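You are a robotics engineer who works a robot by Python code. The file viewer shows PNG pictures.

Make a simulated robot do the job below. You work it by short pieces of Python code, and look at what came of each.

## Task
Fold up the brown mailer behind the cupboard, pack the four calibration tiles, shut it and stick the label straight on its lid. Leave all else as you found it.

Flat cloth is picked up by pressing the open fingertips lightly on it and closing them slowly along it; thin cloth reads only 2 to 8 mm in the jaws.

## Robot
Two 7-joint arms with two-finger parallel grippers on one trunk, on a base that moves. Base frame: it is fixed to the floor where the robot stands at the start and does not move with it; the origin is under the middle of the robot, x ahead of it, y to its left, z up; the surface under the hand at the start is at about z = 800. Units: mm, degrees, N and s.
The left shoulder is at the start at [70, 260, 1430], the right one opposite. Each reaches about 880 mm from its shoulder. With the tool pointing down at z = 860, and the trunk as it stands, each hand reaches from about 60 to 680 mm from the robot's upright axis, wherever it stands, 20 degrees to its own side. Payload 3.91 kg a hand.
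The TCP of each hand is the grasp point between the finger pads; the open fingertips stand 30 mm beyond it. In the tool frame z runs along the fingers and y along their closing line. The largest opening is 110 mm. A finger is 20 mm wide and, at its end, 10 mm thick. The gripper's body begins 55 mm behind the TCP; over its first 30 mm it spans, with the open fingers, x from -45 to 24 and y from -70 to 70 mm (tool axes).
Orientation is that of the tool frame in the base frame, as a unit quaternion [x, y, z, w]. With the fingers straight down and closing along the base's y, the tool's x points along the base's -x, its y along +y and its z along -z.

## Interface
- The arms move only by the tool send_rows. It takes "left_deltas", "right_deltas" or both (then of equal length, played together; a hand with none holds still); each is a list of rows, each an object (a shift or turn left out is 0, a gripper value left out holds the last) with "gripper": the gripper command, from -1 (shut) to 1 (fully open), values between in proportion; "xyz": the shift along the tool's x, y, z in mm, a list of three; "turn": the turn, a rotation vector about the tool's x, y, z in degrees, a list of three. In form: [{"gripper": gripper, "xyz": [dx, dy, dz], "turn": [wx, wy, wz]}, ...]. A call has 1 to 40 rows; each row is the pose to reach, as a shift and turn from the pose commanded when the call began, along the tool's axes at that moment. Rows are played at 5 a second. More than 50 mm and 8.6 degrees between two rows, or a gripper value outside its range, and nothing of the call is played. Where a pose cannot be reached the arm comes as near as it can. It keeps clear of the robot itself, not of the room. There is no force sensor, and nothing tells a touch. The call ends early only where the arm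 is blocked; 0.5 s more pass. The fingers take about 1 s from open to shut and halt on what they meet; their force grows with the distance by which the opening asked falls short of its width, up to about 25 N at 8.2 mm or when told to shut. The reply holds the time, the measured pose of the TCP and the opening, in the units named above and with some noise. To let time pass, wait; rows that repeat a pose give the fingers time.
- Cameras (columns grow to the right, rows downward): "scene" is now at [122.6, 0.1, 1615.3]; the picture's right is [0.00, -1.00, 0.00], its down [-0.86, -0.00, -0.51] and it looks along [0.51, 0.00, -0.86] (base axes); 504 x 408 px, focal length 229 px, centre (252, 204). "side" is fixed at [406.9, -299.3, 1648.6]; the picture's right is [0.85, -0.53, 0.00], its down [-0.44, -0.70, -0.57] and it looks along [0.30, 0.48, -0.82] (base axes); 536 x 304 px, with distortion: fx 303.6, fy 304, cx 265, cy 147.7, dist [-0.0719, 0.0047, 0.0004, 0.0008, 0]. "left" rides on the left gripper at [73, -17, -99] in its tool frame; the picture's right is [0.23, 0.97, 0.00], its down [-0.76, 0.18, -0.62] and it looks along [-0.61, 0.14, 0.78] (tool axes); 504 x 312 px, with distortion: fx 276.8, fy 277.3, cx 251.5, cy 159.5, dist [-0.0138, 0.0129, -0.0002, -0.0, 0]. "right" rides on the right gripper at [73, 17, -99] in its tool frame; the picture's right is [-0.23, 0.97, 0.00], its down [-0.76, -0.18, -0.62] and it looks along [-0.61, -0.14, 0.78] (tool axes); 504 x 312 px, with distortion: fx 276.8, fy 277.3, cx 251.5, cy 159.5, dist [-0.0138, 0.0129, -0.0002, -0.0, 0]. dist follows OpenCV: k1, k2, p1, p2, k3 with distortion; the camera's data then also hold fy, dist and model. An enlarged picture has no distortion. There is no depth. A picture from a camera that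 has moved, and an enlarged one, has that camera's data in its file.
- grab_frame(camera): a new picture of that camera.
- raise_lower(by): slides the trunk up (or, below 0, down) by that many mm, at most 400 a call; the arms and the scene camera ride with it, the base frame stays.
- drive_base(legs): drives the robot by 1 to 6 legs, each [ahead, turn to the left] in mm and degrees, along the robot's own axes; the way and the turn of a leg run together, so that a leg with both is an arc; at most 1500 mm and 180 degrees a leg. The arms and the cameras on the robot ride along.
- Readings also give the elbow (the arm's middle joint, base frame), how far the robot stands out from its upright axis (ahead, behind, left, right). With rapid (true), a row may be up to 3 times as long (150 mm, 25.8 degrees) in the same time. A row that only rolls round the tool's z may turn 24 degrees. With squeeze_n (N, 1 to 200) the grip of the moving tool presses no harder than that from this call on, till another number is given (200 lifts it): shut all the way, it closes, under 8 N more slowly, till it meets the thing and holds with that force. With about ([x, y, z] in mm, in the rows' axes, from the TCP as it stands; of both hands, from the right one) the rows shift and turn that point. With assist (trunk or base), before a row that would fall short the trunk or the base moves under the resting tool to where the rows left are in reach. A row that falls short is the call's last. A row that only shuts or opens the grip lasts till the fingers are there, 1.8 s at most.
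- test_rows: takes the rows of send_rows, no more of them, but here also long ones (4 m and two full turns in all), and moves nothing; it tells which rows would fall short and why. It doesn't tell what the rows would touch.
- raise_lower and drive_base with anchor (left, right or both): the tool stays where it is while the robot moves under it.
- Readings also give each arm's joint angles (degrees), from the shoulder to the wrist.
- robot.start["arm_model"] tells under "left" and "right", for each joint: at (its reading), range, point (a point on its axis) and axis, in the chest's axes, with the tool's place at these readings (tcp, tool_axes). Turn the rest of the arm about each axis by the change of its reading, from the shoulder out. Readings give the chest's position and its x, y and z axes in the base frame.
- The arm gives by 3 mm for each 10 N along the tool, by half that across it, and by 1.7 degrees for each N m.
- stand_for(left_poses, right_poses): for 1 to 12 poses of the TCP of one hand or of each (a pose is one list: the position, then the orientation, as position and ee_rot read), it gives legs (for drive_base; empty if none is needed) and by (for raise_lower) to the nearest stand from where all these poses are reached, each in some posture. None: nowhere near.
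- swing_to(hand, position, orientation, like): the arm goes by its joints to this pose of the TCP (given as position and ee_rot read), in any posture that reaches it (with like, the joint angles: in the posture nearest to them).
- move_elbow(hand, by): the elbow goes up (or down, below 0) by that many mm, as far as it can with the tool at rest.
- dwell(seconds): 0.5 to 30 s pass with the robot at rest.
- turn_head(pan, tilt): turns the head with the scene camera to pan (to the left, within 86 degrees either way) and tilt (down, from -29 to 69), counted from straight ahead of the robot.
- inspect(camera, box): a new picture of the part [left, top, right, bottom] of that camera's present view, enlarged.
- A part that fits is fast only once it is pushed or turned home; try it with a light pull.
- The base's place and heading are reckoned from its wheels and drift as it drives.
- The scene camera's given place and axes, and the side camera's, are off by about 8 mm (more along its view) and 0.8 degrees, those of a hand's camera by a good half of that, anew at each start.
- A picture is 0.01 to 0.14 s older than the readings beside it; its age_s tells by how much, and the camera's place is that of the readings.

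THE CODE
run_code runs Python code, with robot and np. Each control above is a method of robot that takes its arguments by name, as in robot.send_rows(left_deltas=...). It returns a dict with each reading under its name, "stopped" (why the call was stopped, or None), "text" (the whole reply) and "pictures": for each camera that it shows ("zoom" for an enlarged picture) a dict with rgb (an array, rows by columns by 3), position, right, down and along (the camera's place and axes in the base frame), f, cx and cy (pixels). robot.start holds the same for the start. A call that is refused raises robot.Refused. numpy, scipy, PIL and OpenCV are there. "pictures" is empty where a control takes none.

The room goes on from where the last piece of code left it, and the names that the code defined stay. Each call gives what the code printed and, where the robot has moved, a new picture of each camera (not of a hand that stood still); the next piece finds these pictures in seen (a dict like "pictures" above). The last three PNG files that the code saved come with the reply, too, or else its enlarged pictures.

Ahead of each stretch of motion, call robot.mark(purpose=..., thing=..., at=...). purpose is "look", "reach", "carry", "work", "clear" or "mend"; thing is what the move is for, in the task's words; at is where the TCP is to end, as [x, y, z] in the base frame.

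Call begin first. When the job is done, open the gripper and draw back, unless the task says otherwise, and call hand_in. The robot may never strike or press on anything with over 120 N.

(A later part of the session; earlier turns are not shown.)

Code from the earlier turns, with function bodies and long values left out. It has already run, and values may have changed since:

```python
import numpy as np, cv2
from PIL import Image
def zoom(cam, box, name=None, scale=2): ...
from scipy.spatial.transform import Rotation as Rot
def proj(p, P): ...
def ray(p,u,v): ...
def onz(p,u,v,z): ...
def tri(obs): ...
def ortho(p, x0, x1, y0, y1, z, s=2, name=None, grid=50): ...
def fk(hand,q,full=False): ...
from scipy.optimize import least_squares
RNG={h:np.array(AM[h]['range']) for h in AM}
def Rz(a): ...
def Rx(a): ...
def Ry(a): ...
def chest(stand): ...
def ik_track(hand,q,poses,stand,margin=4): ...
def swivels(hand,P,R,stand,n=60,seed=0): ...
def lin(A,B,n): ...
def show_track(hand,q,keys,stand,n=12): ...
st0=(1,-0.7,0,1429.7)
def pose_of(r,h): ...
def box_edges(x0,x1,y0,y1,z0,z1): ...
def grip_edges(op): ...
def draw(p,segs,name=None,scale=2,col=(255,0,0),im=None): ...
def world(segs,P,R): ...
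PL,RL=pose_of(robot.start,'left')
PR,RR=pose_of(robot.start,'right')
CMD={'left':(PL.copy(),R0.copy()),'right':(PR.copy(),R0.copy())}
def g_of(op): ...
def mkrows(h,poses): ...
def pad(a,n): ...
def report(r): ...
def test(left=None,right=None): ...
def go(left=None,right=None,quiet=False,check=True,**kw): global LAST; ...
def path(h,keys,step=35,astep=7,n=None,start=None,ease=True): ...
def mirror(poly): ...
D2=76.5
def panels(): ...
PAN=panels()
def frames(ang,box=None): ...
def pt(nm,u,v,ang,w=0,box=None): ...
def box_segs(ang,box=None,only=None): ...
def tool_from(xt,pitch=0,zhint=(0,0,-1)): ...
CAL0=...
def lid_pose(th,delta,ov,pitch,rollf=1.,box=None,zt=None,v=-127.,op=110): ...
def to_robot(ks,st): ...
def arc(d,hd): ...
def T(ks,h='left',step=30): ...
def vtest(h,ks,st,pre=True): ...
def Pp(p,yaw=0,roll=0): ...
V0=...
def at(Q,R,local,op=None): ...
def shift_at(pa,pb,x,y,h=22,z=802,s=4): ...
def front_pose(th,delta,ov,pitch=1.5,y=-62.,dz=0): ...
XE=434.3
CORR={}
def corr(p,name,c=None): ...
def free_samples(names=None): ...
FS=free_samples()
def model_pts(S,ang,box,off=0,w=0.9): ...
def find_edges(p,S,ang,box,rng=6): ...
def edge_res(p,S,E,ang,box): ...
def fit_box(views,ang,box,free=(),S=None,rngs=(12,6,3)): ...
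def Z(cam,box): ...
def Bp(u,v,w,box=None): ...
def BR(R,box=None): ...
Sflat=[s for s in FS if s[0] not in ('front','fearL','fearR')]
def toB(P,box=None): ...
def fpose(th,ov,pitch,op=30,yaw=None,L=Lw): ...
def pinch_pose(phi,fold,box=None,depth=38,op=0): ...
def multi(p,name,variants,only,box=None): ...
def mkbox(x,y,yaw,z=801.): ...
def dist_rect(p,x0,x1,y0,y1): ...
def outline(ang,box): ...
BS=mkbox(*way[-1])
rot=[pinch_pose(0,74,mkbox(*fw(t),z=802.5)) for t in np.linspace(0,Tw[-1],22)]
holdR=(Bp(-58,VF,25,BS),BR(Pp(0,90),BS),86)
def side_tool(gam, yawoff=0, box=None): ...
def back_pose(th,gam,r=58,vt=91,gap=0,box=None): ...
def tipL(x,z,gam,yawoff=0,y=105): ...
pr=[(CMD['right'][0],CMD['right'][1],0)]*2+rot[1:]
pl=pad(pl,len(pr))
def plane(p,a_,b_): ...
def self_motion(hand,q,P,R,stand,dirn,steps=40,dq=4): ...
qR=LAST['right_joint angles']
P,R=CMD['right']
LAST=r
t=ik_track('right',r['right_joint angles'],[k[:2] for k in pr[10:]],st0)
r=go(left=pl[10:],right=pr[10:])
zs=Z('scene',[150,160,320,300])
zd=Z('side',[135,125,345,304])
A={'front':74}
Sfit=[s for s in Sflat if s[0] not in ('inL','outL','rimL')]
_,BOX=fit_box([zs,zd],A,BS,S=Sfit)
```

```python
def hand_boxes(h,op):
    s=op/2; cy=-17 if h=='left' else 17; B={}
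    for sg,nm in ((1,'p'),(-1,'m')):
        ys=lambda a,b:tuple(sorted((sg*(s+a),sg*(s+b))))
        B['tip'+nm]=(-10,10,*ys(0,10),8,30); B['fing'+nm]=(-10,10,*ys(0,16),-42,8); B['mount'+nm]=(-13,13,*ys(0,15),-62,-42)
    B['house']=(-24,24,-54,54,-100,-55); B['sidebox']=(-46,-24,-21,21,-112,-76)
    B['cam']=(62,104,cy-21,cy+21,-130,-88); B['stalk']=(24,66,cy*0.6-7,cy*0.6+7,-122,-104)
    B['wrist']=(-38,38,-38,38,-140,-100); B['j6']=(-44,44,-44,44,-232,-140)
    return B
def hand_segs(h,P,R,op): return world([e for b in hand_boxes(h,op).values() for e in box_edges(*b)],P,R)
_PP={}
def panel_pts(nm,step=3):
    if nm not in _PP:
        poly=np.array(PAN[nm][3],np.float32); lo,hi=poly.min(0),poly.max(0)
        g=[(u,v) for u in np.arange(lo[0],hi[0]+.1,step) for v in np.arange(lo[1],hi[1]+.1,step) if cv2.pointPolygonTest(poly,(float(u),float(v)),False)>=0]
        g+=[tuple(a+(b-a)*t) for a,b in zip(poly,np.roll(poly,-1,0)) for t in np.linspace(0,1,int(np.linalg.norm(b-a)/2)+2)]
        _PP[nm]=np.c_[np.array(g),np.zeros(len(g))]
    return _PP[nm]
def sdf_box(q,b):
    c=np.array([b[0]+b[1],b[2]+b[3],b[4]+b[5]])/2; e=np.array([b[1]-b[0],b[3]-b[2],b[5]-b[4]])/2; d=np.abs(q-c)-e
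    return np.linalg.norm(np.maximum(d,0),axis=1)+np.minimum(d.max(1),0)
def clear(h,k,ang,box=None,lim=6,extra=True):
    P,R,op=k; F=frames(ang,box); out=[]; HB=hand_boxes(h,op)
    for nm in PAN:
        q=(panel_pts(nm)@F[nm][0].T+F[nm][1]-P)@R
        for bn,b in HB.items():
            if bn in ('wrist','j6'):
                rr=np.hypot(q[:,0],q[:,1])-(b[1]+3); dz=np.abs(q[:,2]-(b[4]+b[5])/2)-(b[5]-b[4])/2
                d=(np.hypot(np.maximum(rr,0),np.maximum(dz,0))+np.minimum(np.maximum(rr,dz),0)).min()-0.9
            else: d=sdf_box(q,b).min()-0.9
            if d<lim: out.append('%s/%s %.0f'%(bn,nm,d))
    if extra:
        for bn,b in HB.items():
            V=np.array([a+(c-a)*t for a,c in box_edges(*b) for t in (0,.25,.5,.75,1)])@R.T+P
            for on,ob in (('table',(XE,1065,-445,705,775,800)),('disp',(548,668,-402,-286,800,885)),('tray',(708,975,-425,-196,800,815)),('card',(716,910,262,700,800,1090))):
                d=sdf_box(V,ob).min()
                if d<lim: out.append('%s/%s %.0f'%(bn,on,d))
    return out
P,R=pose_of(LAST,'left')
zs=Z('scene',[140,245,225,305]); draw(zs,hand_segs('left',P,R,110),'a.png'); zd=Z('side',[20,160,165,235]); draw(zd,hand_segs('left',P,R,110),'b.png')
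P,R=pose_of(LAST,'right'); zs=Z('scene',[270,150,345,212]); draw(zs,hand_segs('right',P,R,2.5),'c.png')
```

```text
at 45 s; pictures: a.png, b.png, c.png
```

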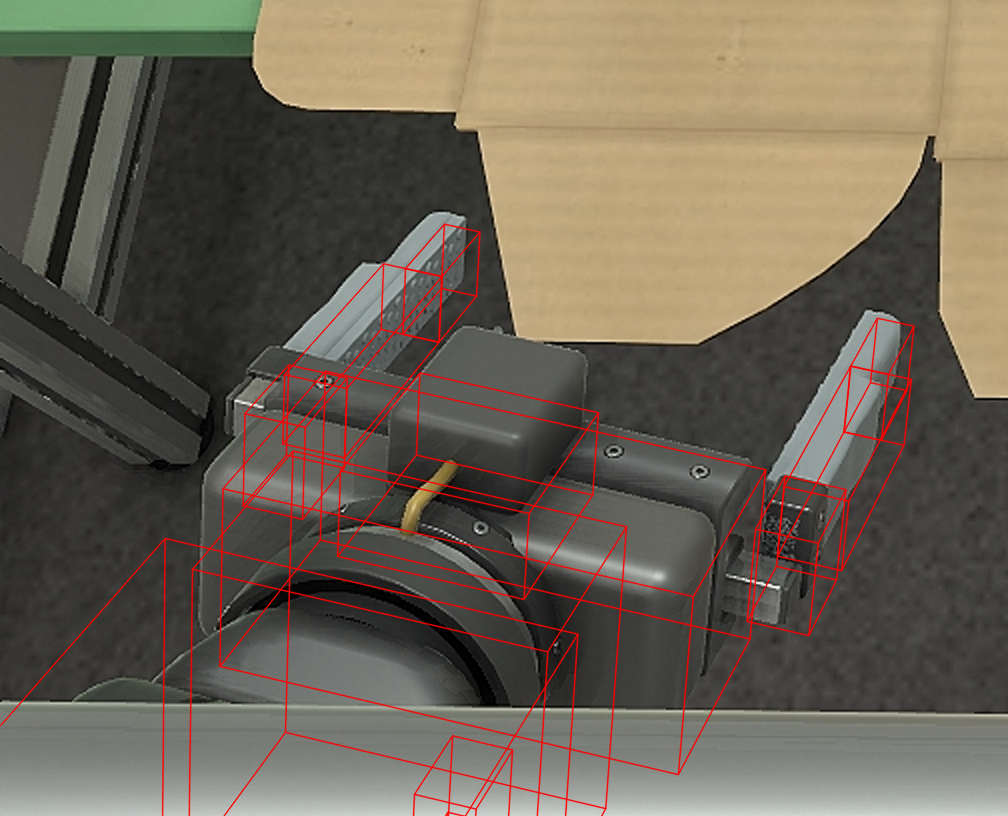

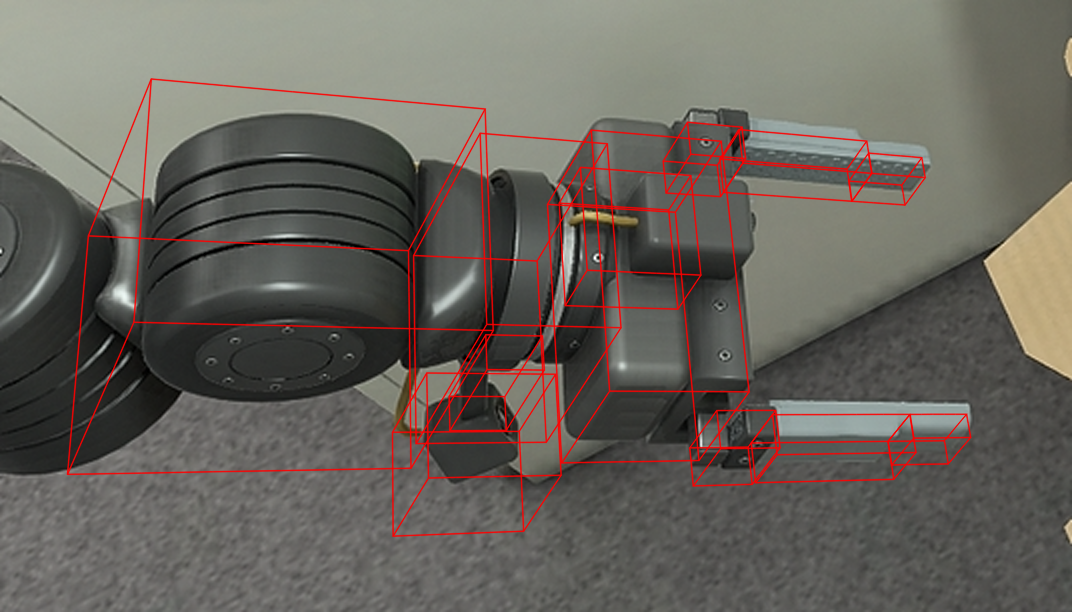

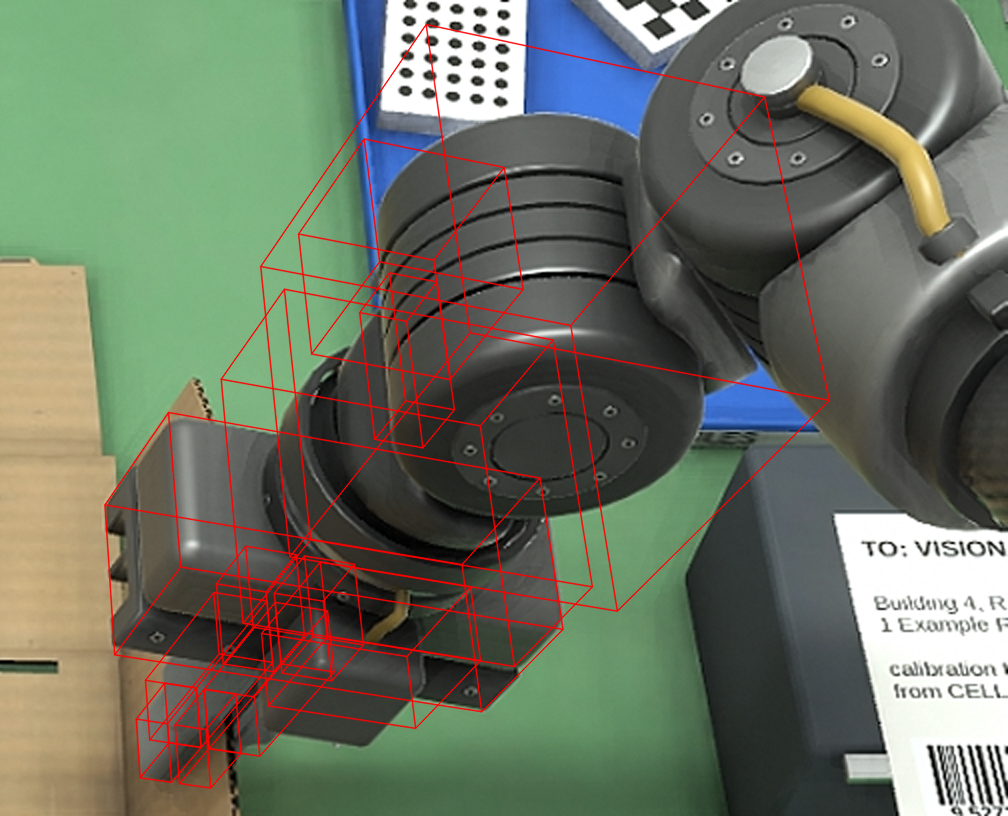

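```python
r=robot.dwell(seconds=0.5); LAST=r; report(r)
P,R=pose_of(LAST,'left')
zs=Z('scene',[140,245,225,305]); draw(zs,hand_segs('left',P,R,110)[:72],'a.png')
holdR=(Bp(-58,-25,27.5),BR(Pp(-2.5,90)),86)
def tipL(x,y,z,gam,yawoff=0): return at([x,y,z],side_tool(gam,yawoff),[0,-60,30],110)
yb=Bp(D2+58,91,0)[1]; print('yb',yb)
app=[tipL(298,yb+6,850,38,-12),tipL(296,yb+4,782,27,-10),tipL(348,yb,764,11,-5),back_pose(0,-3,gap=5)]
TH=[(20,0),(45,5),(70,10),(90,16),(105,22),(120,28),(140,35),(165,42)]
Lsw=[back_pose(th,g) for th,g in TH]
for k in path('left',app,step=20): print(k[0].round(0),clear('left',k,{'front':73}))
for (th,g),k in zip(TH,Lsw): print(th,clear('left',k,{'front':73,'back':th}),'| R',clear('right',holdR,{'front':73,'back':th}))
print(test(left=app+Lsw,right=[holdR]))
```

```text
left at [297.6 182.8 916.6] off cmd [ 1.9 -0.5  1.5] rot off [ 0.2 -0.1  0. ] open 109.9 q [-30.  22. -36. 120.  29. -36.   1.] elbow [ -86.  380. 1107.]
right at [ 567.1 -123.1  866. ] off cmd [-1.5  1.7 -0.4] rot off [-0.1 -0.2 -0. ] open 2.5 q [ 45.   8. -41.  39. -66. -38. -92.] elbow [ 352. -292. 1175.]
t 45.3 stopped None chest [-0.1, 0.6, 1430.4]
yb 110.90569904458597
[294. 183. 904.] []
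[292. 182. 891.] []
[290. 181. 876.] []
[288. 180. 860.] []
[285. 180. 842.] []
[283. 180. 822.] []
[282. 179. 805.] []
[283. 179. 791.] []
[297. 177. 779.] []
[317. 174. 771.] []
[333. 173. 770.] []
[348. 172. 771.] []
[363. 172. 773.] []
[376. 172. 778.] []
[388. 172. 783.] ['tipm/back 5', 'tipp/lid 5', 'mountm/bearL 6', 'house/bearL 1', 'mountp/flapL 6', 'house/flapL 2']
20 ['tipm/back 0', 'fingm/back -2', 'tipm/bearL 3', 'fingm/bearL -2', 'mountm/bearL -3', 'house/bearL 5'] | R ['tipm/base -5', 'fingp/front -0', 'mountp/front -0', 'tipp/table 0', 'tipm/table -4']
45 ['tipm/back -1', 'fingm/back -4', 'tipm/bearL 4', 'fingm/bearL -5', 'mountm/bearL -7'] | R ['tipm/base -5', 'fingp/front -0', 'mountp/front -0', 'tipp/table 0', 'tipm/table -4']
70 ['tipm/back -1', 'fingm/back -5', 'tipm/lid 3', 'fingm/lid 3', 'tipm/bearL 4', 'fingm/bearL -7', 'mountm/bearL -5', 'tipm/flapL 5', 'fingm/flapL 5'] | R ['tipm/base -5', 'fingp/front -0', 'mountp/front -0', 'tipp/table 0', 'tipm/table -4']
90 ['tipm/back 0', 'fingm/back -6', 'tipm/lid 0', 'fingm/lid -1', 'tipm/bearL 1', 'fingm/bearL -6', 'mountm/bearL -3', 'tipm/flapL 1', 'fingm/flapL -0'] | R ['tipm/base -5', 'fingp/front -0', 'mountp/front -0', 'tipp/table 0', 'tipm/table -4']
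105 ['tipm/back 0', 'fingm/back -3', 'fingm/lid 0', 'tipm/bearL 3', 'fingm/bearL -3', 'fingm/flapL 1'] | R ['tipm/base -5', 'fingp/front -0', 'mountp/front -0', 'tipp/table 0', 'tipm/table -4']
120 ['tipm/back 1', 'fingm/back 0', 'fingm/lid 5', 'tipm/bearL 5', 'fingm/bearL 0', 'fingm/flapL 5'] | R ['tipm/base -5', 'fingp/front -0', 'mountp/front -0', 'house/lid 3', 'wrist/lid -5', 'j6/lid -26', 'j6/tuck -45', 'tipp/table 0', 'tipm/table -4']
140 ['tipm/back 0', 'fingm/back 6'] | R ['tipm/base -5', 'fingp/front -0', 'mountp/front -0', 'fingm/lid -3', 'mountm/lid -4', 'house/lid -23', 'sidebox/lid -11', 'cam/lid -14', 'stalk/lid 6', 'wrist/lid -8', 'cam/tuck 1', 'wrist/tuck -2', 'cam/flapR -14', 'tipp/table 0', 'tipm/table -4']
165 ['tipm/back 1'] | R ['tipm/base -5', 'fingp/front -0', 'mountp/front -0', 'fingm/back 4', 'fingp/lid -8', 'tipm/lid 4', 'fingm/lid -6', 'tipp/table 0', 'tipm/table -4']
every row is in reach
at 45 s; pictures: scene, side, a.png
```

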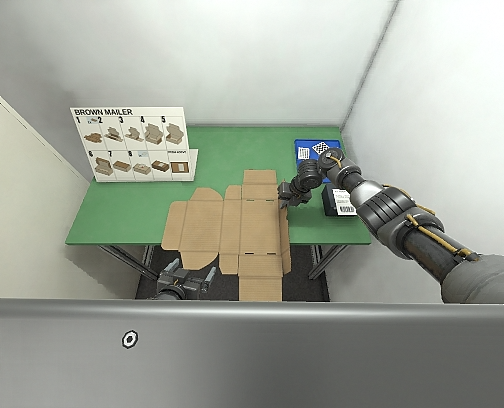

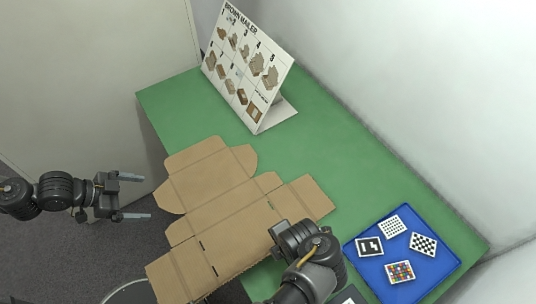

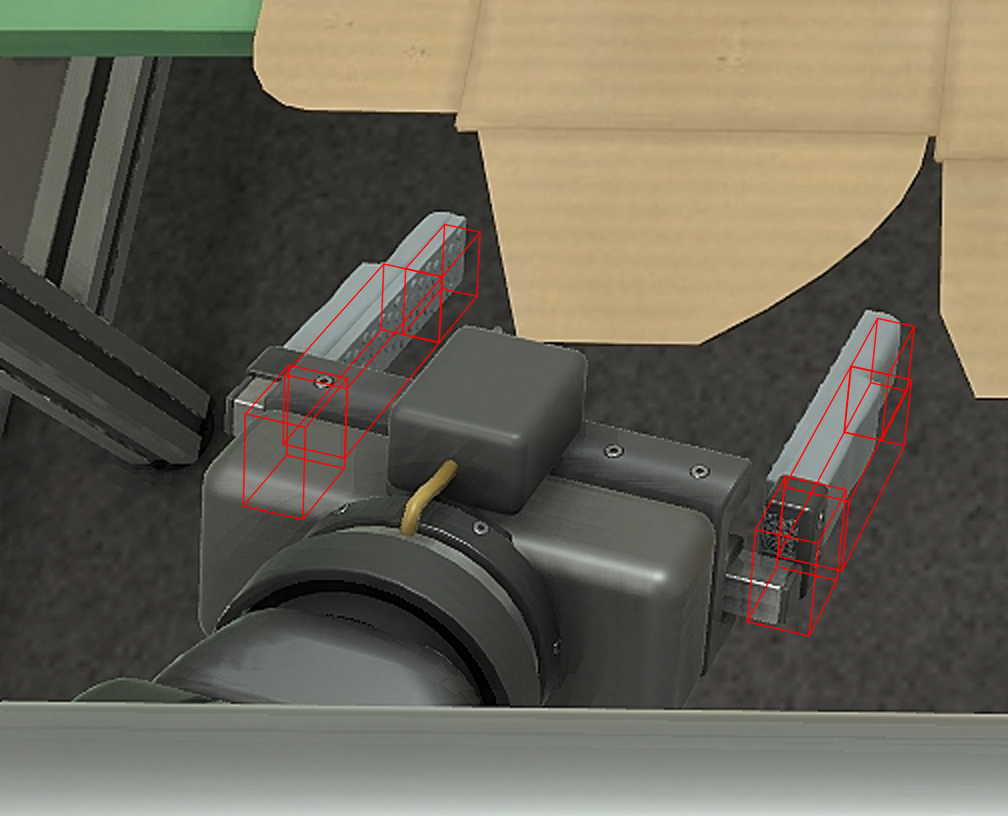

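```python
B0=dict(c=[601.8,23.,801.],yaw=0.7)
for nm,p in (('scene',V0['blank']),('side',V0['blankSide'])):
    c=np.zeros(6)
    for rng in (9,5,3):
        E=find_edges(corr(p,nm,c),FS,{},B0,rng)
        f=lambda x: np.r_[edge_res(corr(p,nm,x),FS,E,{},B0)/0.5*0.3, x[:3]/0.6, x[3:]/6]
        s=least_squares(f,c,loss='soft_l1'); c=s.x
    CORR[nm]=c; print(nm,len(E),c.round(2))
def tips(h,P,R,op): return hand_segs(h,P,R,op)[:24]+hand_segs(h,P,R,op)[36:60]
def crop(p,segs,size=(330,330),scale=3):
    im=draw(p,segs,scale=scale); c=(proj(p,np.array([s[0] for s in segs])).mean(0)*scale).astype(int)
    im=cv2.copyMakeBorder(im,400,400,400,400,cv2.BORDER_CONSTANT); return im[c[1]+400-size[1]//2:c[1]+400+size[1]//2,c[0]+400-size[0]//2:c[0]+400+size[0]//2]
P,R=pose_of(LAST,'left'); T_=[]
T_.append(crop(Z('scene',[140,245,225,305]),hand_segs('left',P,R,110)[36:60]))
T_.append(crop(Z('side',[90,160,165,235]),hand_segs('left',P,R,110)[36:60]))
T_.append(crop(corr(CAL0['sceneL'],'scene'),hand_segs('left',PL,RL,110)[36:60],scale=1))
T_.append(crop(corr(CAL0['sideL'],'side'),hand_segs('left',PL,RL,110)[36:60],scale=2))
T_.append(crop(corr(CAL0['sceneR'],'scene'),hand_segs('right',PR,RR,110)[0:24],scale=2))
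T_.append(crop(corr(V0['fingR_scene'],'scene'),hand_segs('right',*V0['poseR'],110)[0:24],scale=2))
Image.fromarray(np.vstack([np.hstack(T_[:3]),np.hstack(T_[3:])])).save('a.png')
zs=Z('scene',[150,160,320,300]); zd=Z('side',[135,125,345,304])
_,BOX=fit_box([zs,zd],{'front':74},BOX,S=Sfit)
ed=onz(zs,*( (proj(zs,[434,-250,800])[0]) ),800)
ortho(Z('scene',[60,225,380,260]),410,460,-460,720,800,1,'b.png',grid=0)
o=ortho(Z('scene',[280,230,380,255]),420,450,-400,-250,800,4,grid=0).astype(float); pr_=o[...,1].mean(1); print('table edge right',450-np.argmin(np.gradient(pr_))/4)
o=ortho(Z('scene',[60,230,160,255]),420,450,400,600,800,4,grid=0).astype(float); pr_=o[...,1].mean(1); print('table edge left',450-np.argmin(np.gradient(pr_))/4)
```

```text
scene 241 [-0.08 -0.05 -0.49 -1.71 -3.06  0.3 ]
side 142 [-0.01 -0.25  0.58  3.98  0.49  3.91]
fit [504.43 -26.75  89.6 ] [170, 79] med 0.54
table edge right 436.75
table edge left 426.75
at 45 s; pictures: a.png, b.png
```

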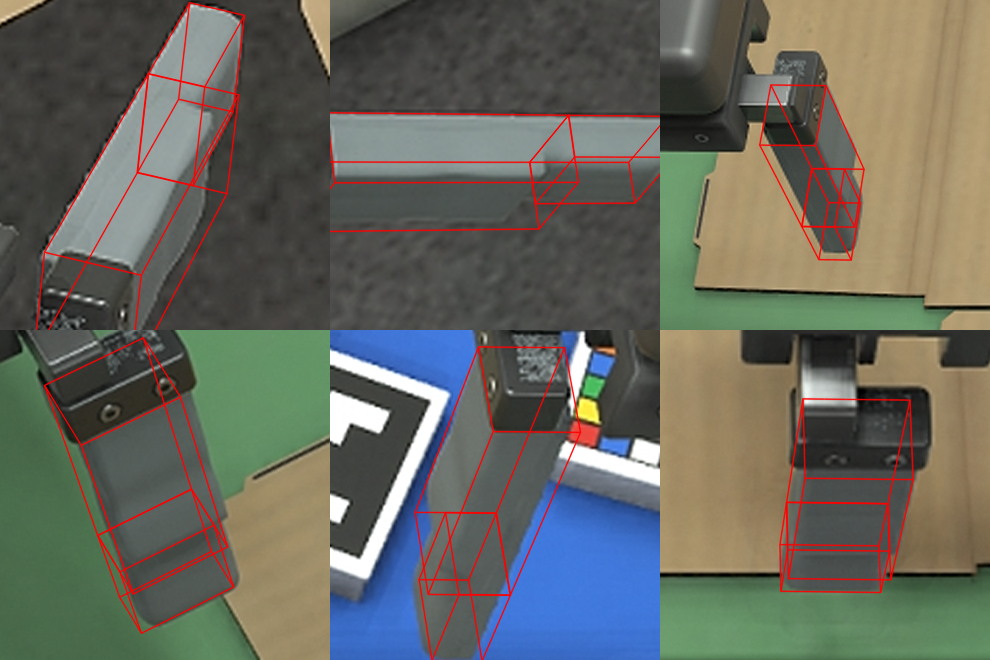

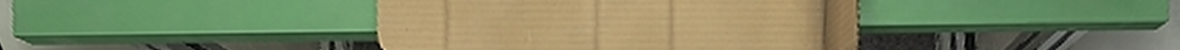

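```python
XE=431.5
def hand_boxes(h,op):
    s=op/2; cy=-17 if h=='left' else 17; B={}
    for sg,nm in ((1,'p'),(-1,'m')):
        ys=lambda a,b:tuple(sorted((sg*(s+a),sg*(s+b))))
        B['tip'+nm]=(-10,10,*ys(0,10),2,30); B['fing'+nm]=(-11,11,*ys(0,14.5),-42,2); B['mount'+nm]=(-14,14,*ys(0,15),-62,-42)
    B['house']=(-24,24,-55,55,-100,-55); B['sidebox']=(-46,-24,-21,21,-106,-72)
    B['cam']=(66,102,cy-19,cy+19,-126,-90); B['stalk']=(24,66,cy*0.6-7,cy*0.6+7,-122,-104)
    B['wrist']=(-38,38,-38,38,-140,-100); B['j6']=(-46,46,-46,46,-238,-140)
    return B
def back_pose(th,gam,yo=0,r=55,vt=91,gap=0,box=None):
    t=np.radians(th); R=side_tool(gam,yo,box); n=np.array([np.sin(t),-np.cos(t)])
    h=abs(n[0])*5+abs(n[1])*10*np.cos(np.radians(gam))+1+gap
    c=np.array([D2+r*np.cos(t),r*np.sin(t)])+n*h
    return at(Bp(c[0],vt,c[1],box),R,[0,-60,30],110)
holdR=(Bp(-60,-25,28),BR(Pp(-2.5,90)),92)
kR=[(CMD['right'][0]+[0,0,2],CMD['right'][1],45),(Bp(-72,-42,50),BR(Pp(3,90)),92),holdR]
pr=path('right',kR,n=10)
for k in pr: print(k[0].round(0),round(k[2]),clear('right',k,{'front':73},lim=2))
yb=Bp(D2+55,91,0)[1]
app=[tipL(298,yb+6,850,38,-12),tipL(296,yb+4,782,27,-10),tipL(348,yb,763,11,-5),back_pose(0,-4,gap=5)]
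pl=path('left',app,step=28); print(len(pl))
robot.mark(purpose='reach',thing='brown mailer, back wall',at=app[-1][0].tolist())
r=go(left=pl,right=pr)
zs=Z('scene',[150,160,320,300]); zd=Z('side',[135,125,345,304])
_,BOX=fit_box([zs,zd],{'front':73},BOX,S=[s for s in Sfit],rngs=(6,3))
draw(zs,box_segs({'front':73}),'a.png')
```

```text
[ 569. -125.  867.] 8 []
[ 569. -125.  868.] 19 []
[ 569. -125.  868.] 31 []
[ 569. -125.  868.] 44 []
[ 566. -122.  867.] 57 []
[ 560. -114.  862.] 70 []
[ 552. -105.  856.] 83 []
[544. -98. 849.] 92 []
[536. -92. 839.] 92 []
[529. -87. 829.] 92 ['tipm/base -5', 'tipp/table 1', 'tipm/table -3']
11
left at [383.  166.6 784.2] off cmd [-1.8  1.   1.3] rot off [ 0.2  0.2 -0.4] open 109.9 q [ -0.  -9. -12.  24.  30.  68.  18.] elbow [  98.  197. 1060.]
right at [531.3 -87.9 834.6] off cmd [ 2.3 -1.   5.6] rot off [ 0.7 -0.2 -0.3] open 90.5 q [ 44.  -0. -51.  38. -60. -54. -84.] elbow [ 346. -234. 1169.]
t 48.0 stopped None chest [-2.1, -0.1, 1430.8]
fit [504.07 -26.02  89.35] [159, 77] med 0.43
at 48 s; pictures: scene, right, left, side, a.png
```

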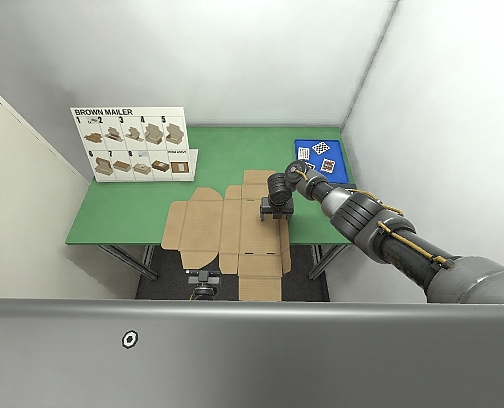

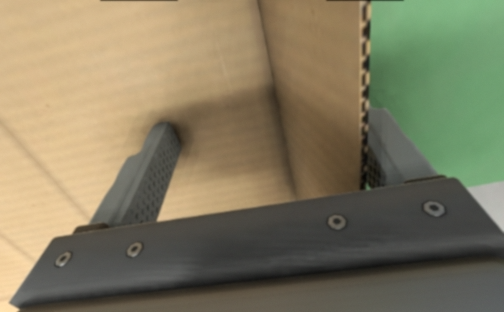

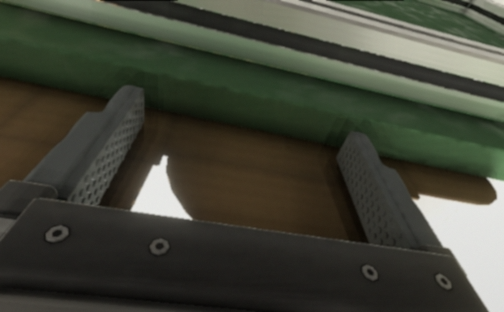

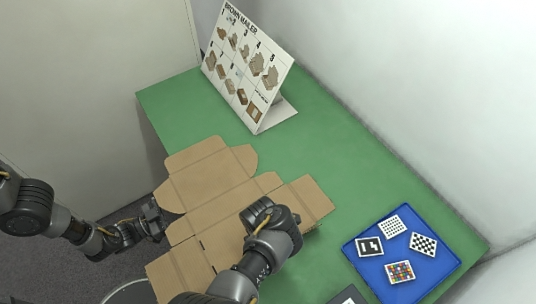

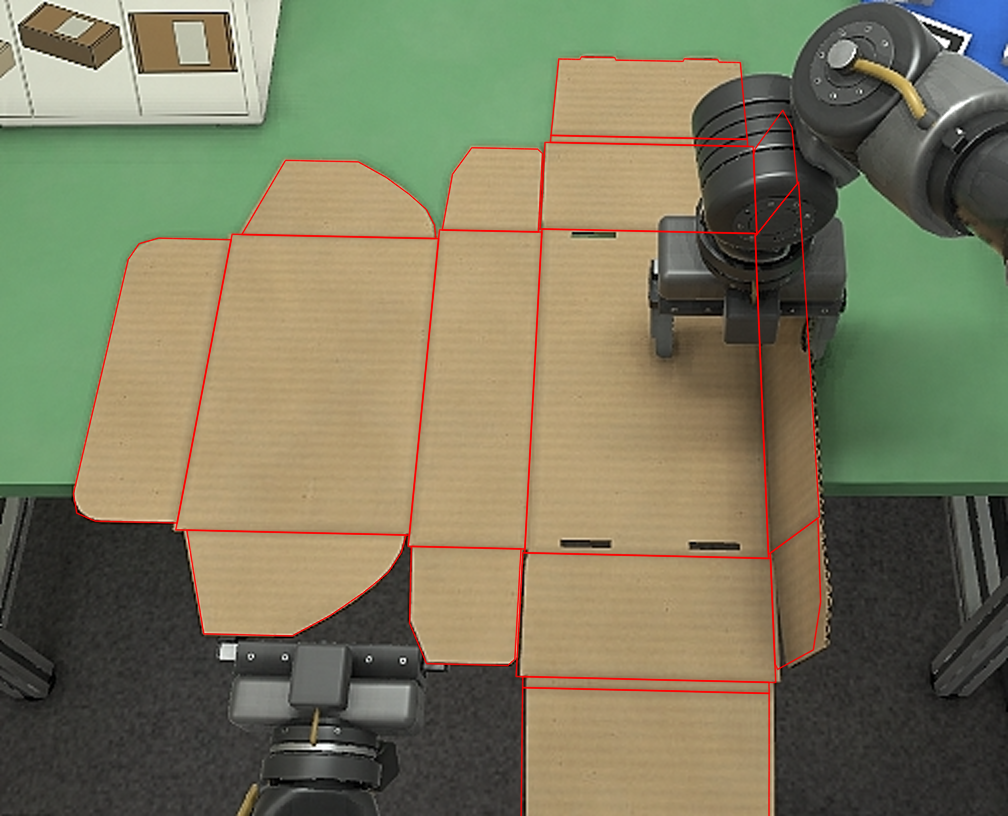

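```python
TH=[(0,-4,0),(20,0,0),(45,5,-5),(70,10,-10),(88,15,-10),(100,20,-10)]
ks=[back_pose(*t) for t in TH]
for t,k in zip(TH,ks): print(t,clear('left',k,{'front':73,'back':t[0]},lim=3))
robot.mark(purpose='work',thing='brown mailer, fold the back wall up',at=ks[-1][0].tolist())
r=go(left=path('left',ks,step=11,astep=4))
A={'front':73,'back':100}
zs=Z('scene',[150,130,330,290]); zd=Z('side',[135,90,345,304])
draw(zs,box_segs(A),'a.png'); draw(zd,box_segs(A),'b.png')
```

```text
(0, -4, 0) ['tipm/back 0', 'fingm/back 3', 'tipp/lid 0', 'tipm/bearL 2', 'fingm/bearL 1', 'mountm/bearL 1', 'house/bearL -2', 'tipp/flapL 1', 'fingp/flapL 1', 'mountp/flapL 1', 'house/flapL 2']
(20, 0, 0) ['tipm/back 0', 'fingm/back 1', 'tipm/bearL 0', 'fingm/bearL -2', 'mountm/bearL -4', 'house/bearL 1']
(45, 5, -5) ['tipm/back 0', 'fingm/back 1', 'tipm/bearL 0', 'fingm/bearL -3', 'mountm/bearL -5']
(70, 10, -10) ['tipm/back 0', 'fingm/back 0', 'tipm/bearL 3', 'fingm/bearL -1']
(88, 15, -10) ['tipm/back -0', 'fingm/back -0', 'fingm/bearL -0', 'fingm/flapL 3']
(100, 20, -10) ['tipm/back 1', 'fingm/bearL 3']
left at [396.1 114.5 868.3] off cmd [-1.2  0.9  1.6] rot off [ 0.1  0.  -0.3] open 109.4 q [-13.  12. -46.  89.  34.  -4.  10.] elbow [  12.  318. 1059.]
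right at [531.2 -87.2 833.8] off cmd [ 2.2 -0.3  4.8] rot off [ 0.8 -0.1 -0.1] open 90.5 q [ 43.  -0. -51.  38. -60. -54. -84.] elbow [ 346. -234. 1169.]
t 50.8 stopped None chest [-2.1, -0.4, 1430.6]
at 51 s; pictures: scene, left, side, a.png, b.png
```

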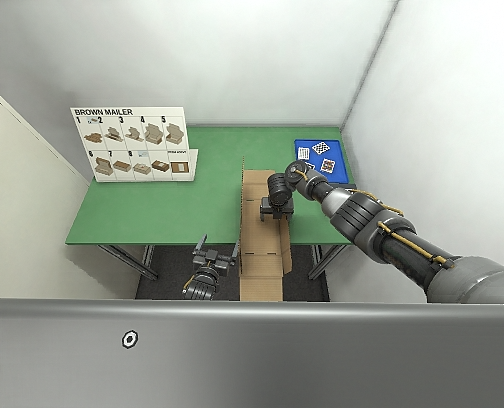

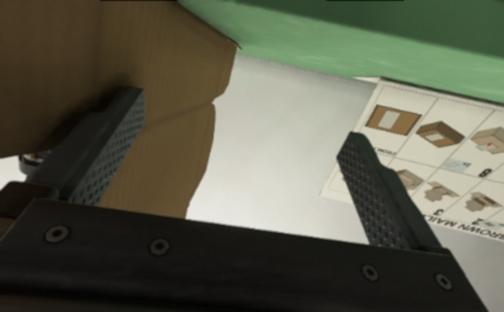

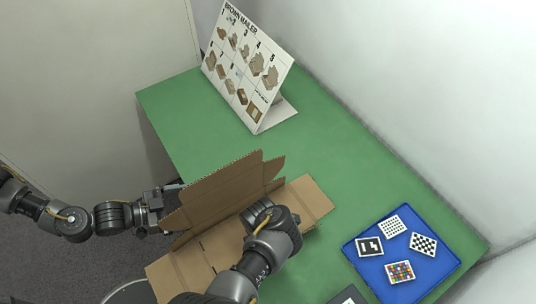

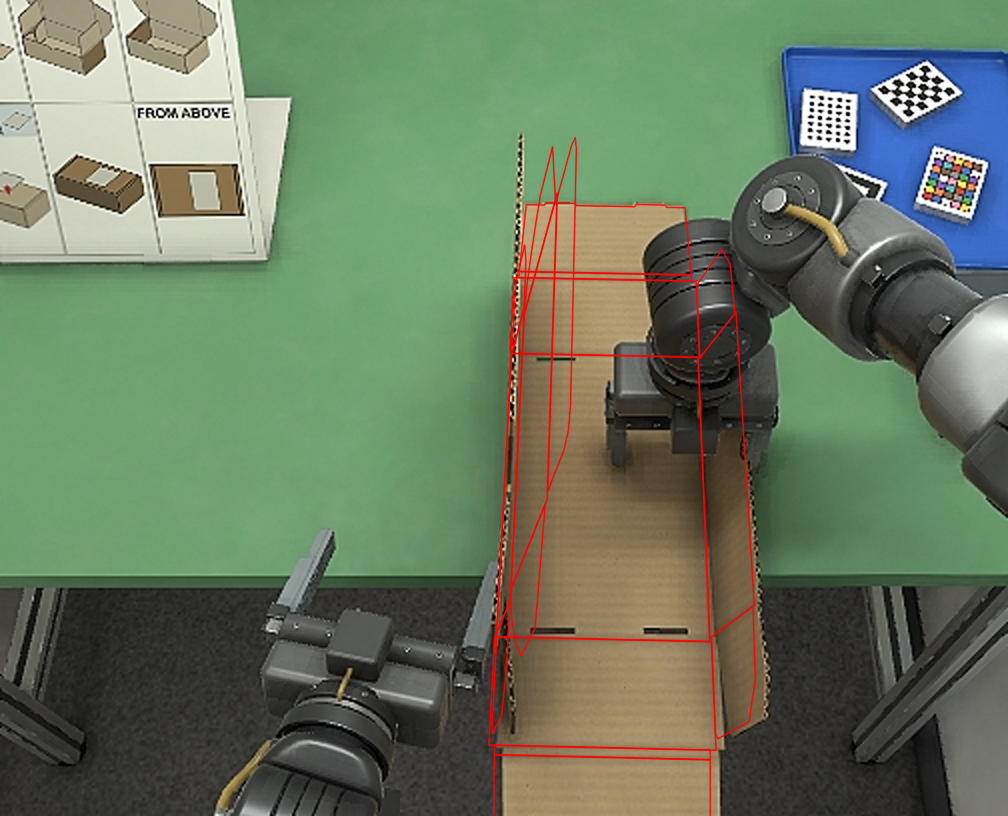

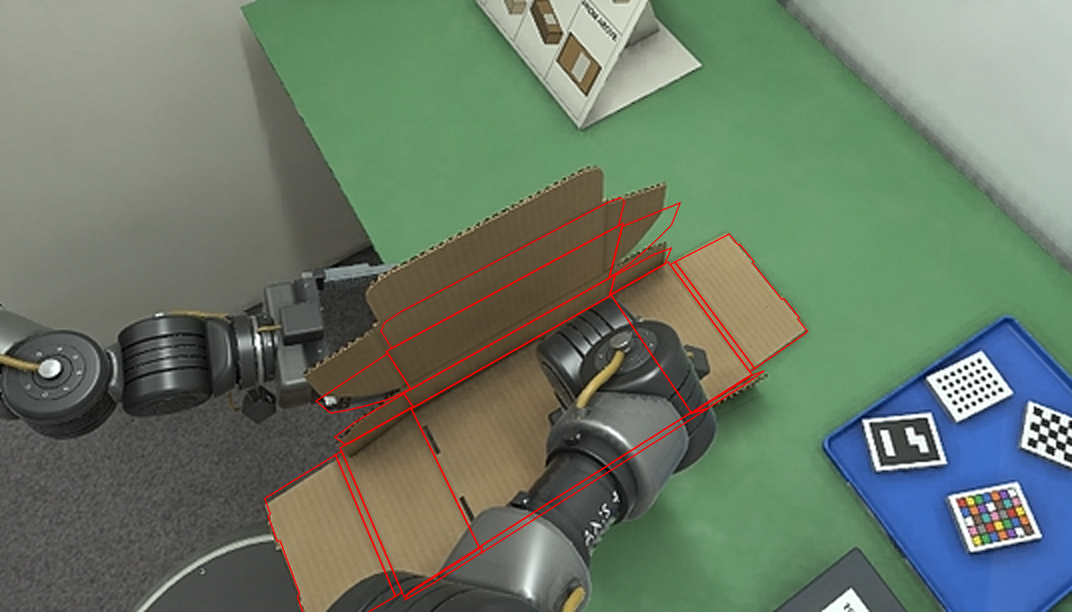

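```python
Vs=[{'front':73,'back':98,'lid':-5,'bearL':10},{'front':73,'back':98,'lid':-8,'bearL':20}]
multi(zs,'a.png',Vs,['back','lid','tuck','flapR','bearL']); multi(zd,'b.png',Vs,['back','lid','tuck','flapR','flapL','bearL'])
PRm=pose_of(LAST,'right')+(90.5,)
for th in (108,112,116,120): print(th,[c for c in clear('right',PRm,{'front':73,'back':th,'lid':-5},lim=25) if 'lid' in c or 'tuck' in c or 'flap' in c])
```

```text
108 ['j6/tuck 11']
112 ['j6/lid 11', 'j6/tuck -6']
116 ['house/lid 20', 'wrist/lid 17', 'j6/lid -3', 'j6/tuck -21']
120 ['mountm/lid 22', 'house/lid 9', 'wrist/lid 4', 'j6/lid -17', 'j6/tuck -35']
at 51 s; pictures: a.png, b.png
```

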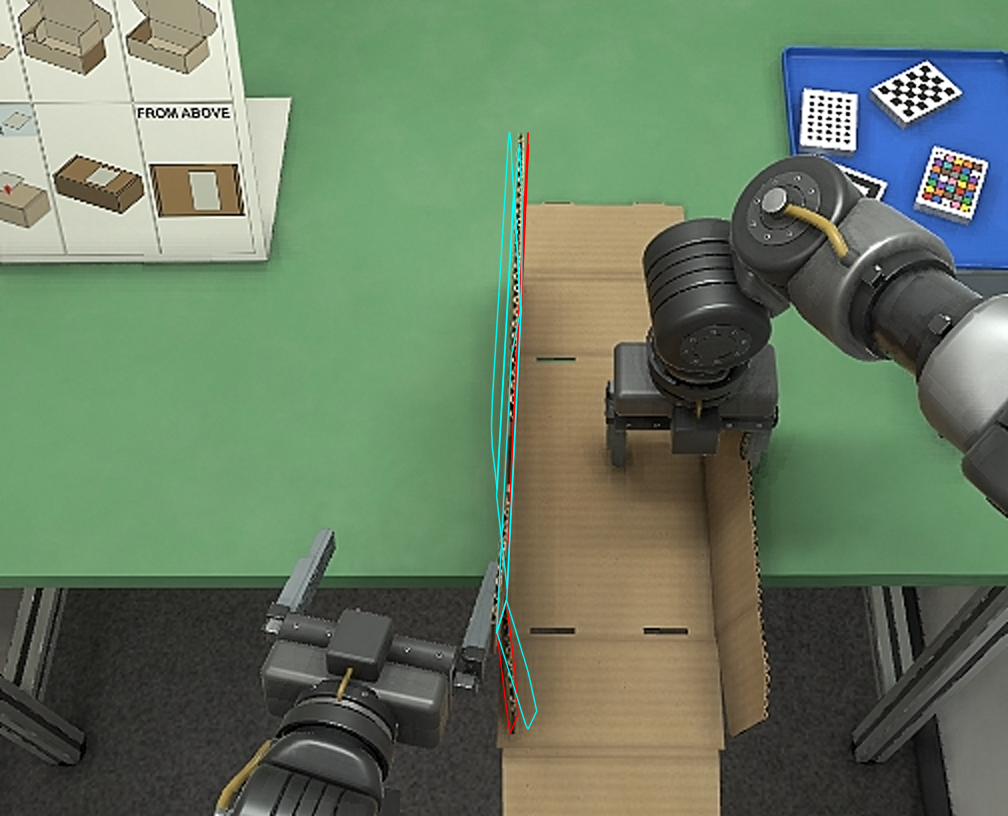

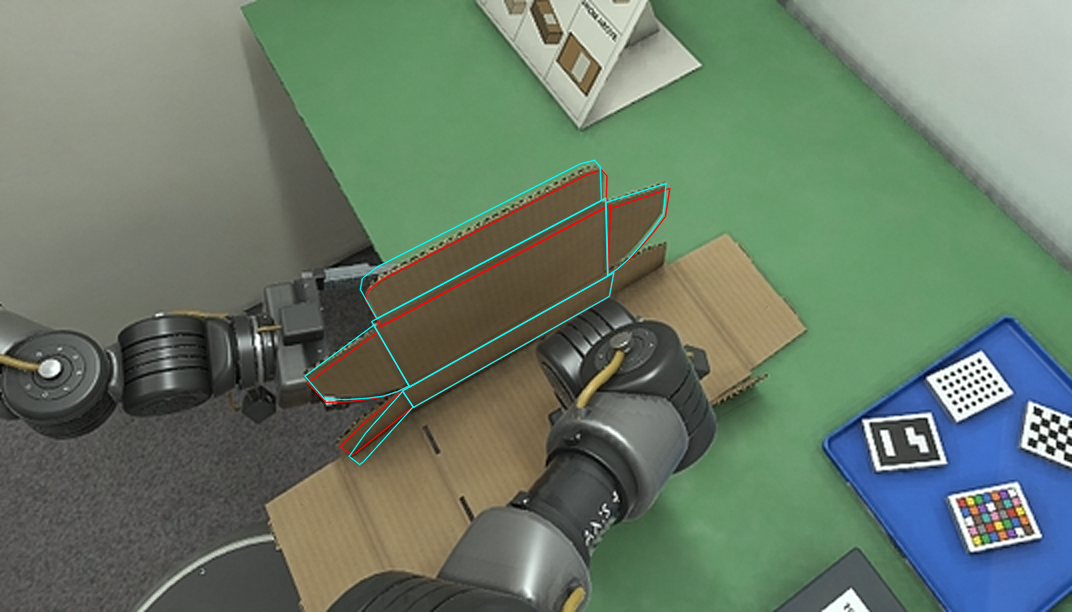

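```python
VF=-25.
def wall_pinch(el,rt,op=0,box=None,v=None):
    e=np.radians(el); r=rt+30
    return (Bp(-D2-r*np.cos(e),VF if v is None else v,r*np.sin(e),box),BR(Pp(90-el,90),box),op)
def Rk(u,w,op,p): return (Bp(u,VF,w),BR(Pp(p,90)),op)
pr=[Rk(-55,28,82,-2.5),Rk(-50,28,72,-2.2),Rk(-46,29,64,-2),Rk(-51,29,54,-1.8),Rk(-56.5,29.5,43,-1.5),Rk(-62,30,32,-1),Rk(-67.5,31,21,-0.5),Rk(-73,35,10,0),Rk(-76.5,39,0,0),Rk(-76.5,39,0,0)]
pl=[back_pose(100+0.6*i,20+0.2*i,-10) for i in range(1,11)]
for el,th in [(84,110),(77,115),(70,120),(63,125),(58,130)]:
    pr.append(wall_pinch(el,9)); pl.append(back_pose(th,20+(th-100)*0.4,-10,r=54))
    print(th,[c for c in clear('right',pr[-1][:2]+(2.5,),{'front':el,'back':th,'lid':-5},lim=15) if 'front' not in c and 'base' not in c],clear('left',pl[-1],{'front':el,'back':th,'lid':-5},lim=3))
t=ik_track('right',LAST['right_joint angles'],[k[:2] for k in pr],st0); print([int(k[1][1]) for k in t])
robot.mark(purpose='work',thing='brown mailer, crease the back wall',at=pl[-1][0].tolist())
r=go(left=pl,right=pr)
A={'front':58,'back':129,'lid':-5}
zs=Z('scene',[170,130,350,290]); zd=Z('side',[135,90,345,304])
draw(zs,box_segs(A),'a.png'); draw(zd,box_segs(A),'b.png')
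```

```text
110 ['tipp/table 9', 'tipm/table 10'] ['tipm/back 1']
115 ['tipp/table 7', 'tipm/table 10'] ['tipm/back 1']
120 ['tipp/table 6', 'tipm/table 10'] ['tipm/back 1']
125 ['tipp/table 4', 'tipm/table 10'] ['tipm/back 1']
130 ['tipp/table 3', 'tipm/table 9'] ['tipm/back 1']
[-225, -222, -219, -224, -231, -238, -244, -252, -257, -257, -276, -295, -310, -319, -322]
left at [401.3  89.4 869.2] off cmd [1.6 1.1 4.3] rot off [-0.4 -0.2  0.2] open 109.4 q [-11.  10. -46.  94.  34. -22.   6.] elbow [  16.  297. 1054.]
right at [ 527.7 -122.4  833.6] off cmd [-0.3  1.1 -0.5] rot off [ 0.  -0.3  0.7] open 3.3 q [  37.   12.  -38.   41.  -63.  -21. -100.] elbow [ 312. -321. 1144.]
t 54.5 stopped None chest [-0.4, 0.2, 1429.3]
at 54 s; pictures: scene, right, left, side, a.png, b.png
```

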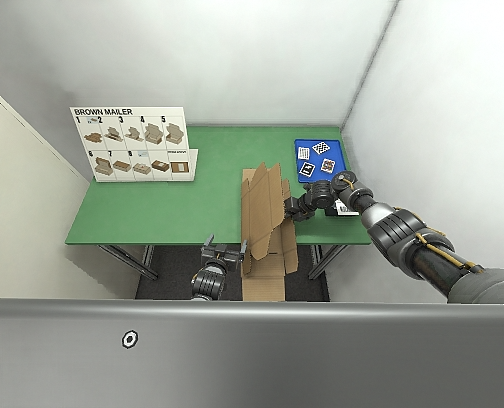

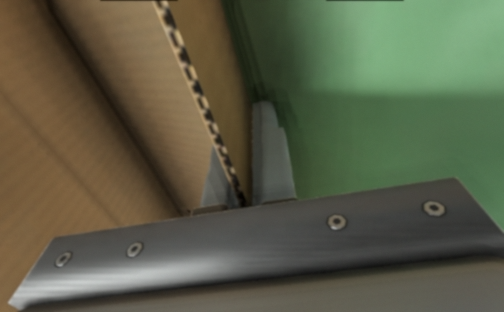

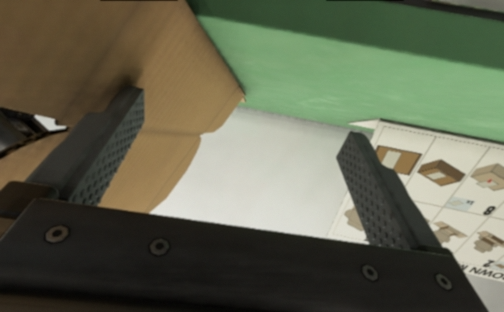

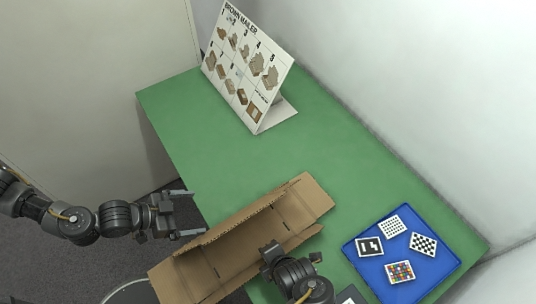

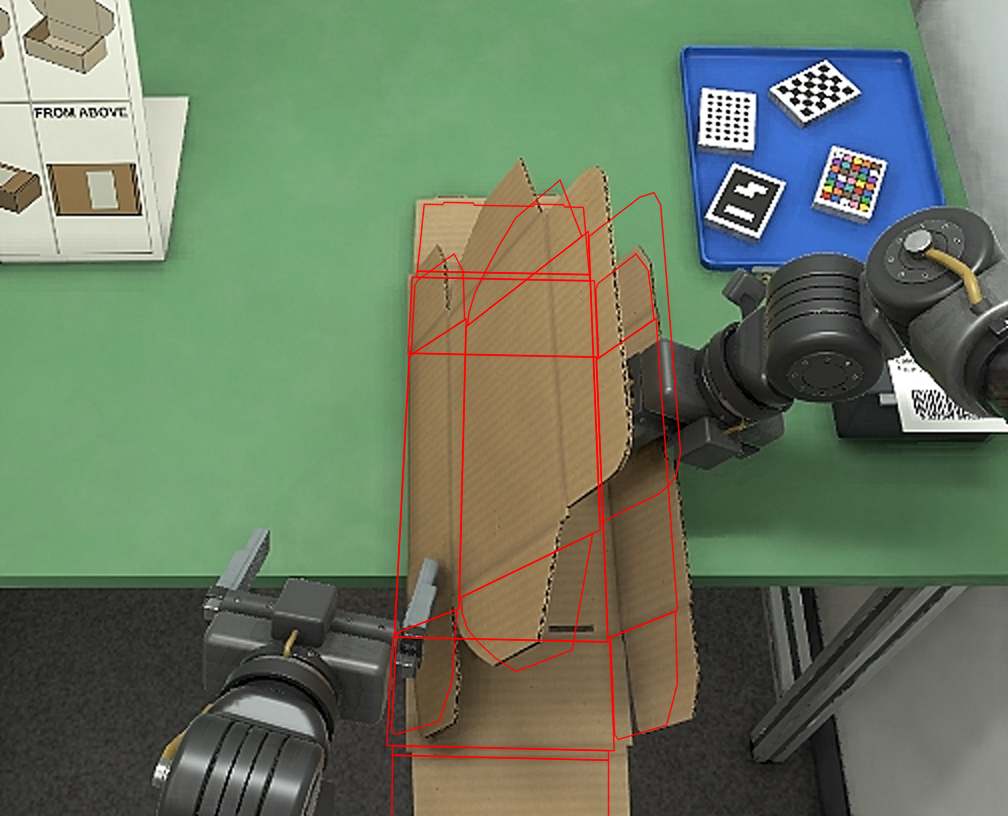

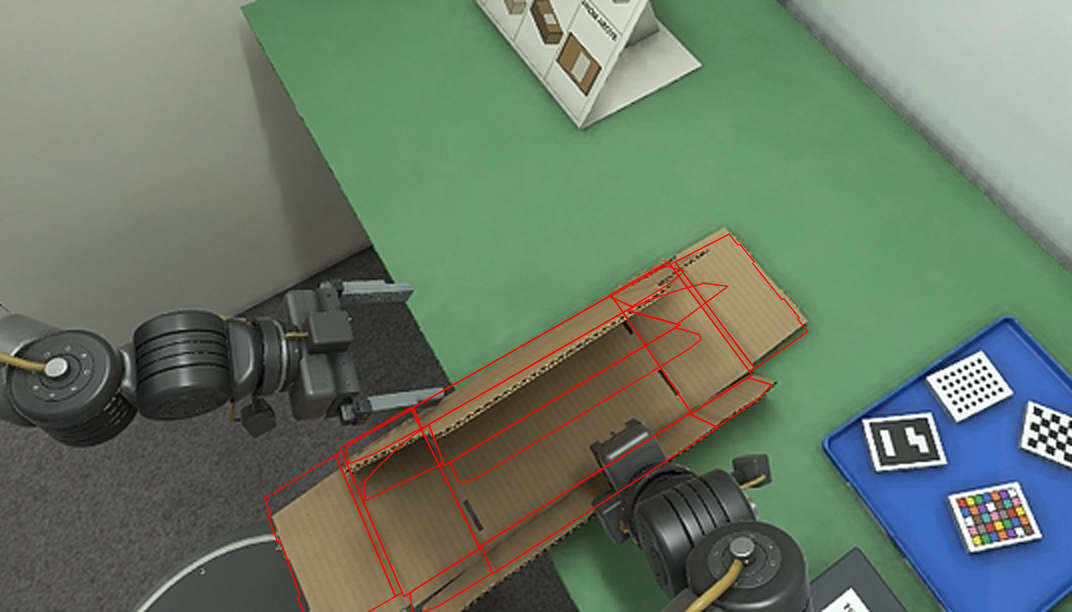

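```python
def frames(ang,box=None):
    box=box or BOX; F={'base':(Rz(box['yaw'])@Ry(box.get('pitch',0))@Rx(box.get('roll',0)),np.array(box['c'],float))}
    for nm,(par,p,ax,poly) in PAN.items():
        if par is None: continue
        R,t=F[par]; Ri=Rot.from_rotvec(np.radians(ang.get(nm,0))*np.array([ax[0],ax[1],0.])).as_matrix(); p3=np.array([p[0],p[1],0.])
        F[nm]=(R@Ri,t+R@(p3-Ri@p3))
    return F
def fit_pts(obs,ang,box,free,boxfree=('x','y','yaw'),scale=2):
    def un(x):
        b=dict(box); b['c']=np.array(box['c'],float); a=dict(ang)
        for k,v in zip(boxfree,x):
            if k in 'xyz': b['c']['xyz'.index(k)]=v
            else: b[k]=v
        for k,v in zip(free,x[len(boxfree):]): a[k]=v
        return a,b
    x0=[box['c']['xyz'.index(k)] if k in 'xyz' else box.get(k,0) for k in boxfree]+[ang.get(k,0) for k in free]
    def f(x):
        a,b=un(x); F=frames(a,b)
        return np.concatenate([(proj(p,F[nm][1]+F[nm][0]@[u,v,0])[0]+0.5)*scale-0.5-[px,py] for p,nm,u,v,px,py in obs]+[0.01*(np.array(x)-x0)])
    s=least_squares(f,x0,loss='soft_l1',f_scale=2)
    print(dict(zip(list(boxfree)+list(free),s.x.round(1))),'res',np.abs(s.fun[:2*len(obs)]).reshape(-1,2).max(1).round(0)); return un(s.x)
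obs=[(zs,'inR',70.5,-274.5,416,199),(zs,'outL',-77.7,195.3,634,741),(zs,'lid',298,109.5,564,511),(zs,'flapL',269,174.3,541,639),(zs,'flapL',215,174.3,494,665),(zs,'flapR',269,-174.3,520,159),(zs,'fearL',-133,189,693,719),
 (zd,'inR',70.5,-274.5,724,228),(zd,'inR',-70.5,-274.5,805,321),(zd,'inL',70.5,274.5,271,508),(zs,'back',150,116.8,457,606)]
A,Bx=fit_pts(obs,{'front':58,'back':118,'lid':-5,'fearL':-5},BOX,['back','lid','front'],('x','y','z','yaw','roll','pitch'))
draw(zs,box_segs(A,Bx),'a.png'); draw(zd,box_segs(A,Bx),'b.png')
```

```text
{'x': np.float64(505.8), 'y': np.float64(-29.2), 'z': np.float64(805.4), 'yaw': np.float64(91.3), 'roll': np.float64(-0.6), 'pitch': np.float64(0.9), 'back': np.float64(121.2), 'lid': np.float64(-6.2), 'front': np.float64(52.4)} res [1. 5. 3. 1. 7. 0. 2. 1. 3. 3. 2.]
at 54 s; pictures: a.png, b.png
```

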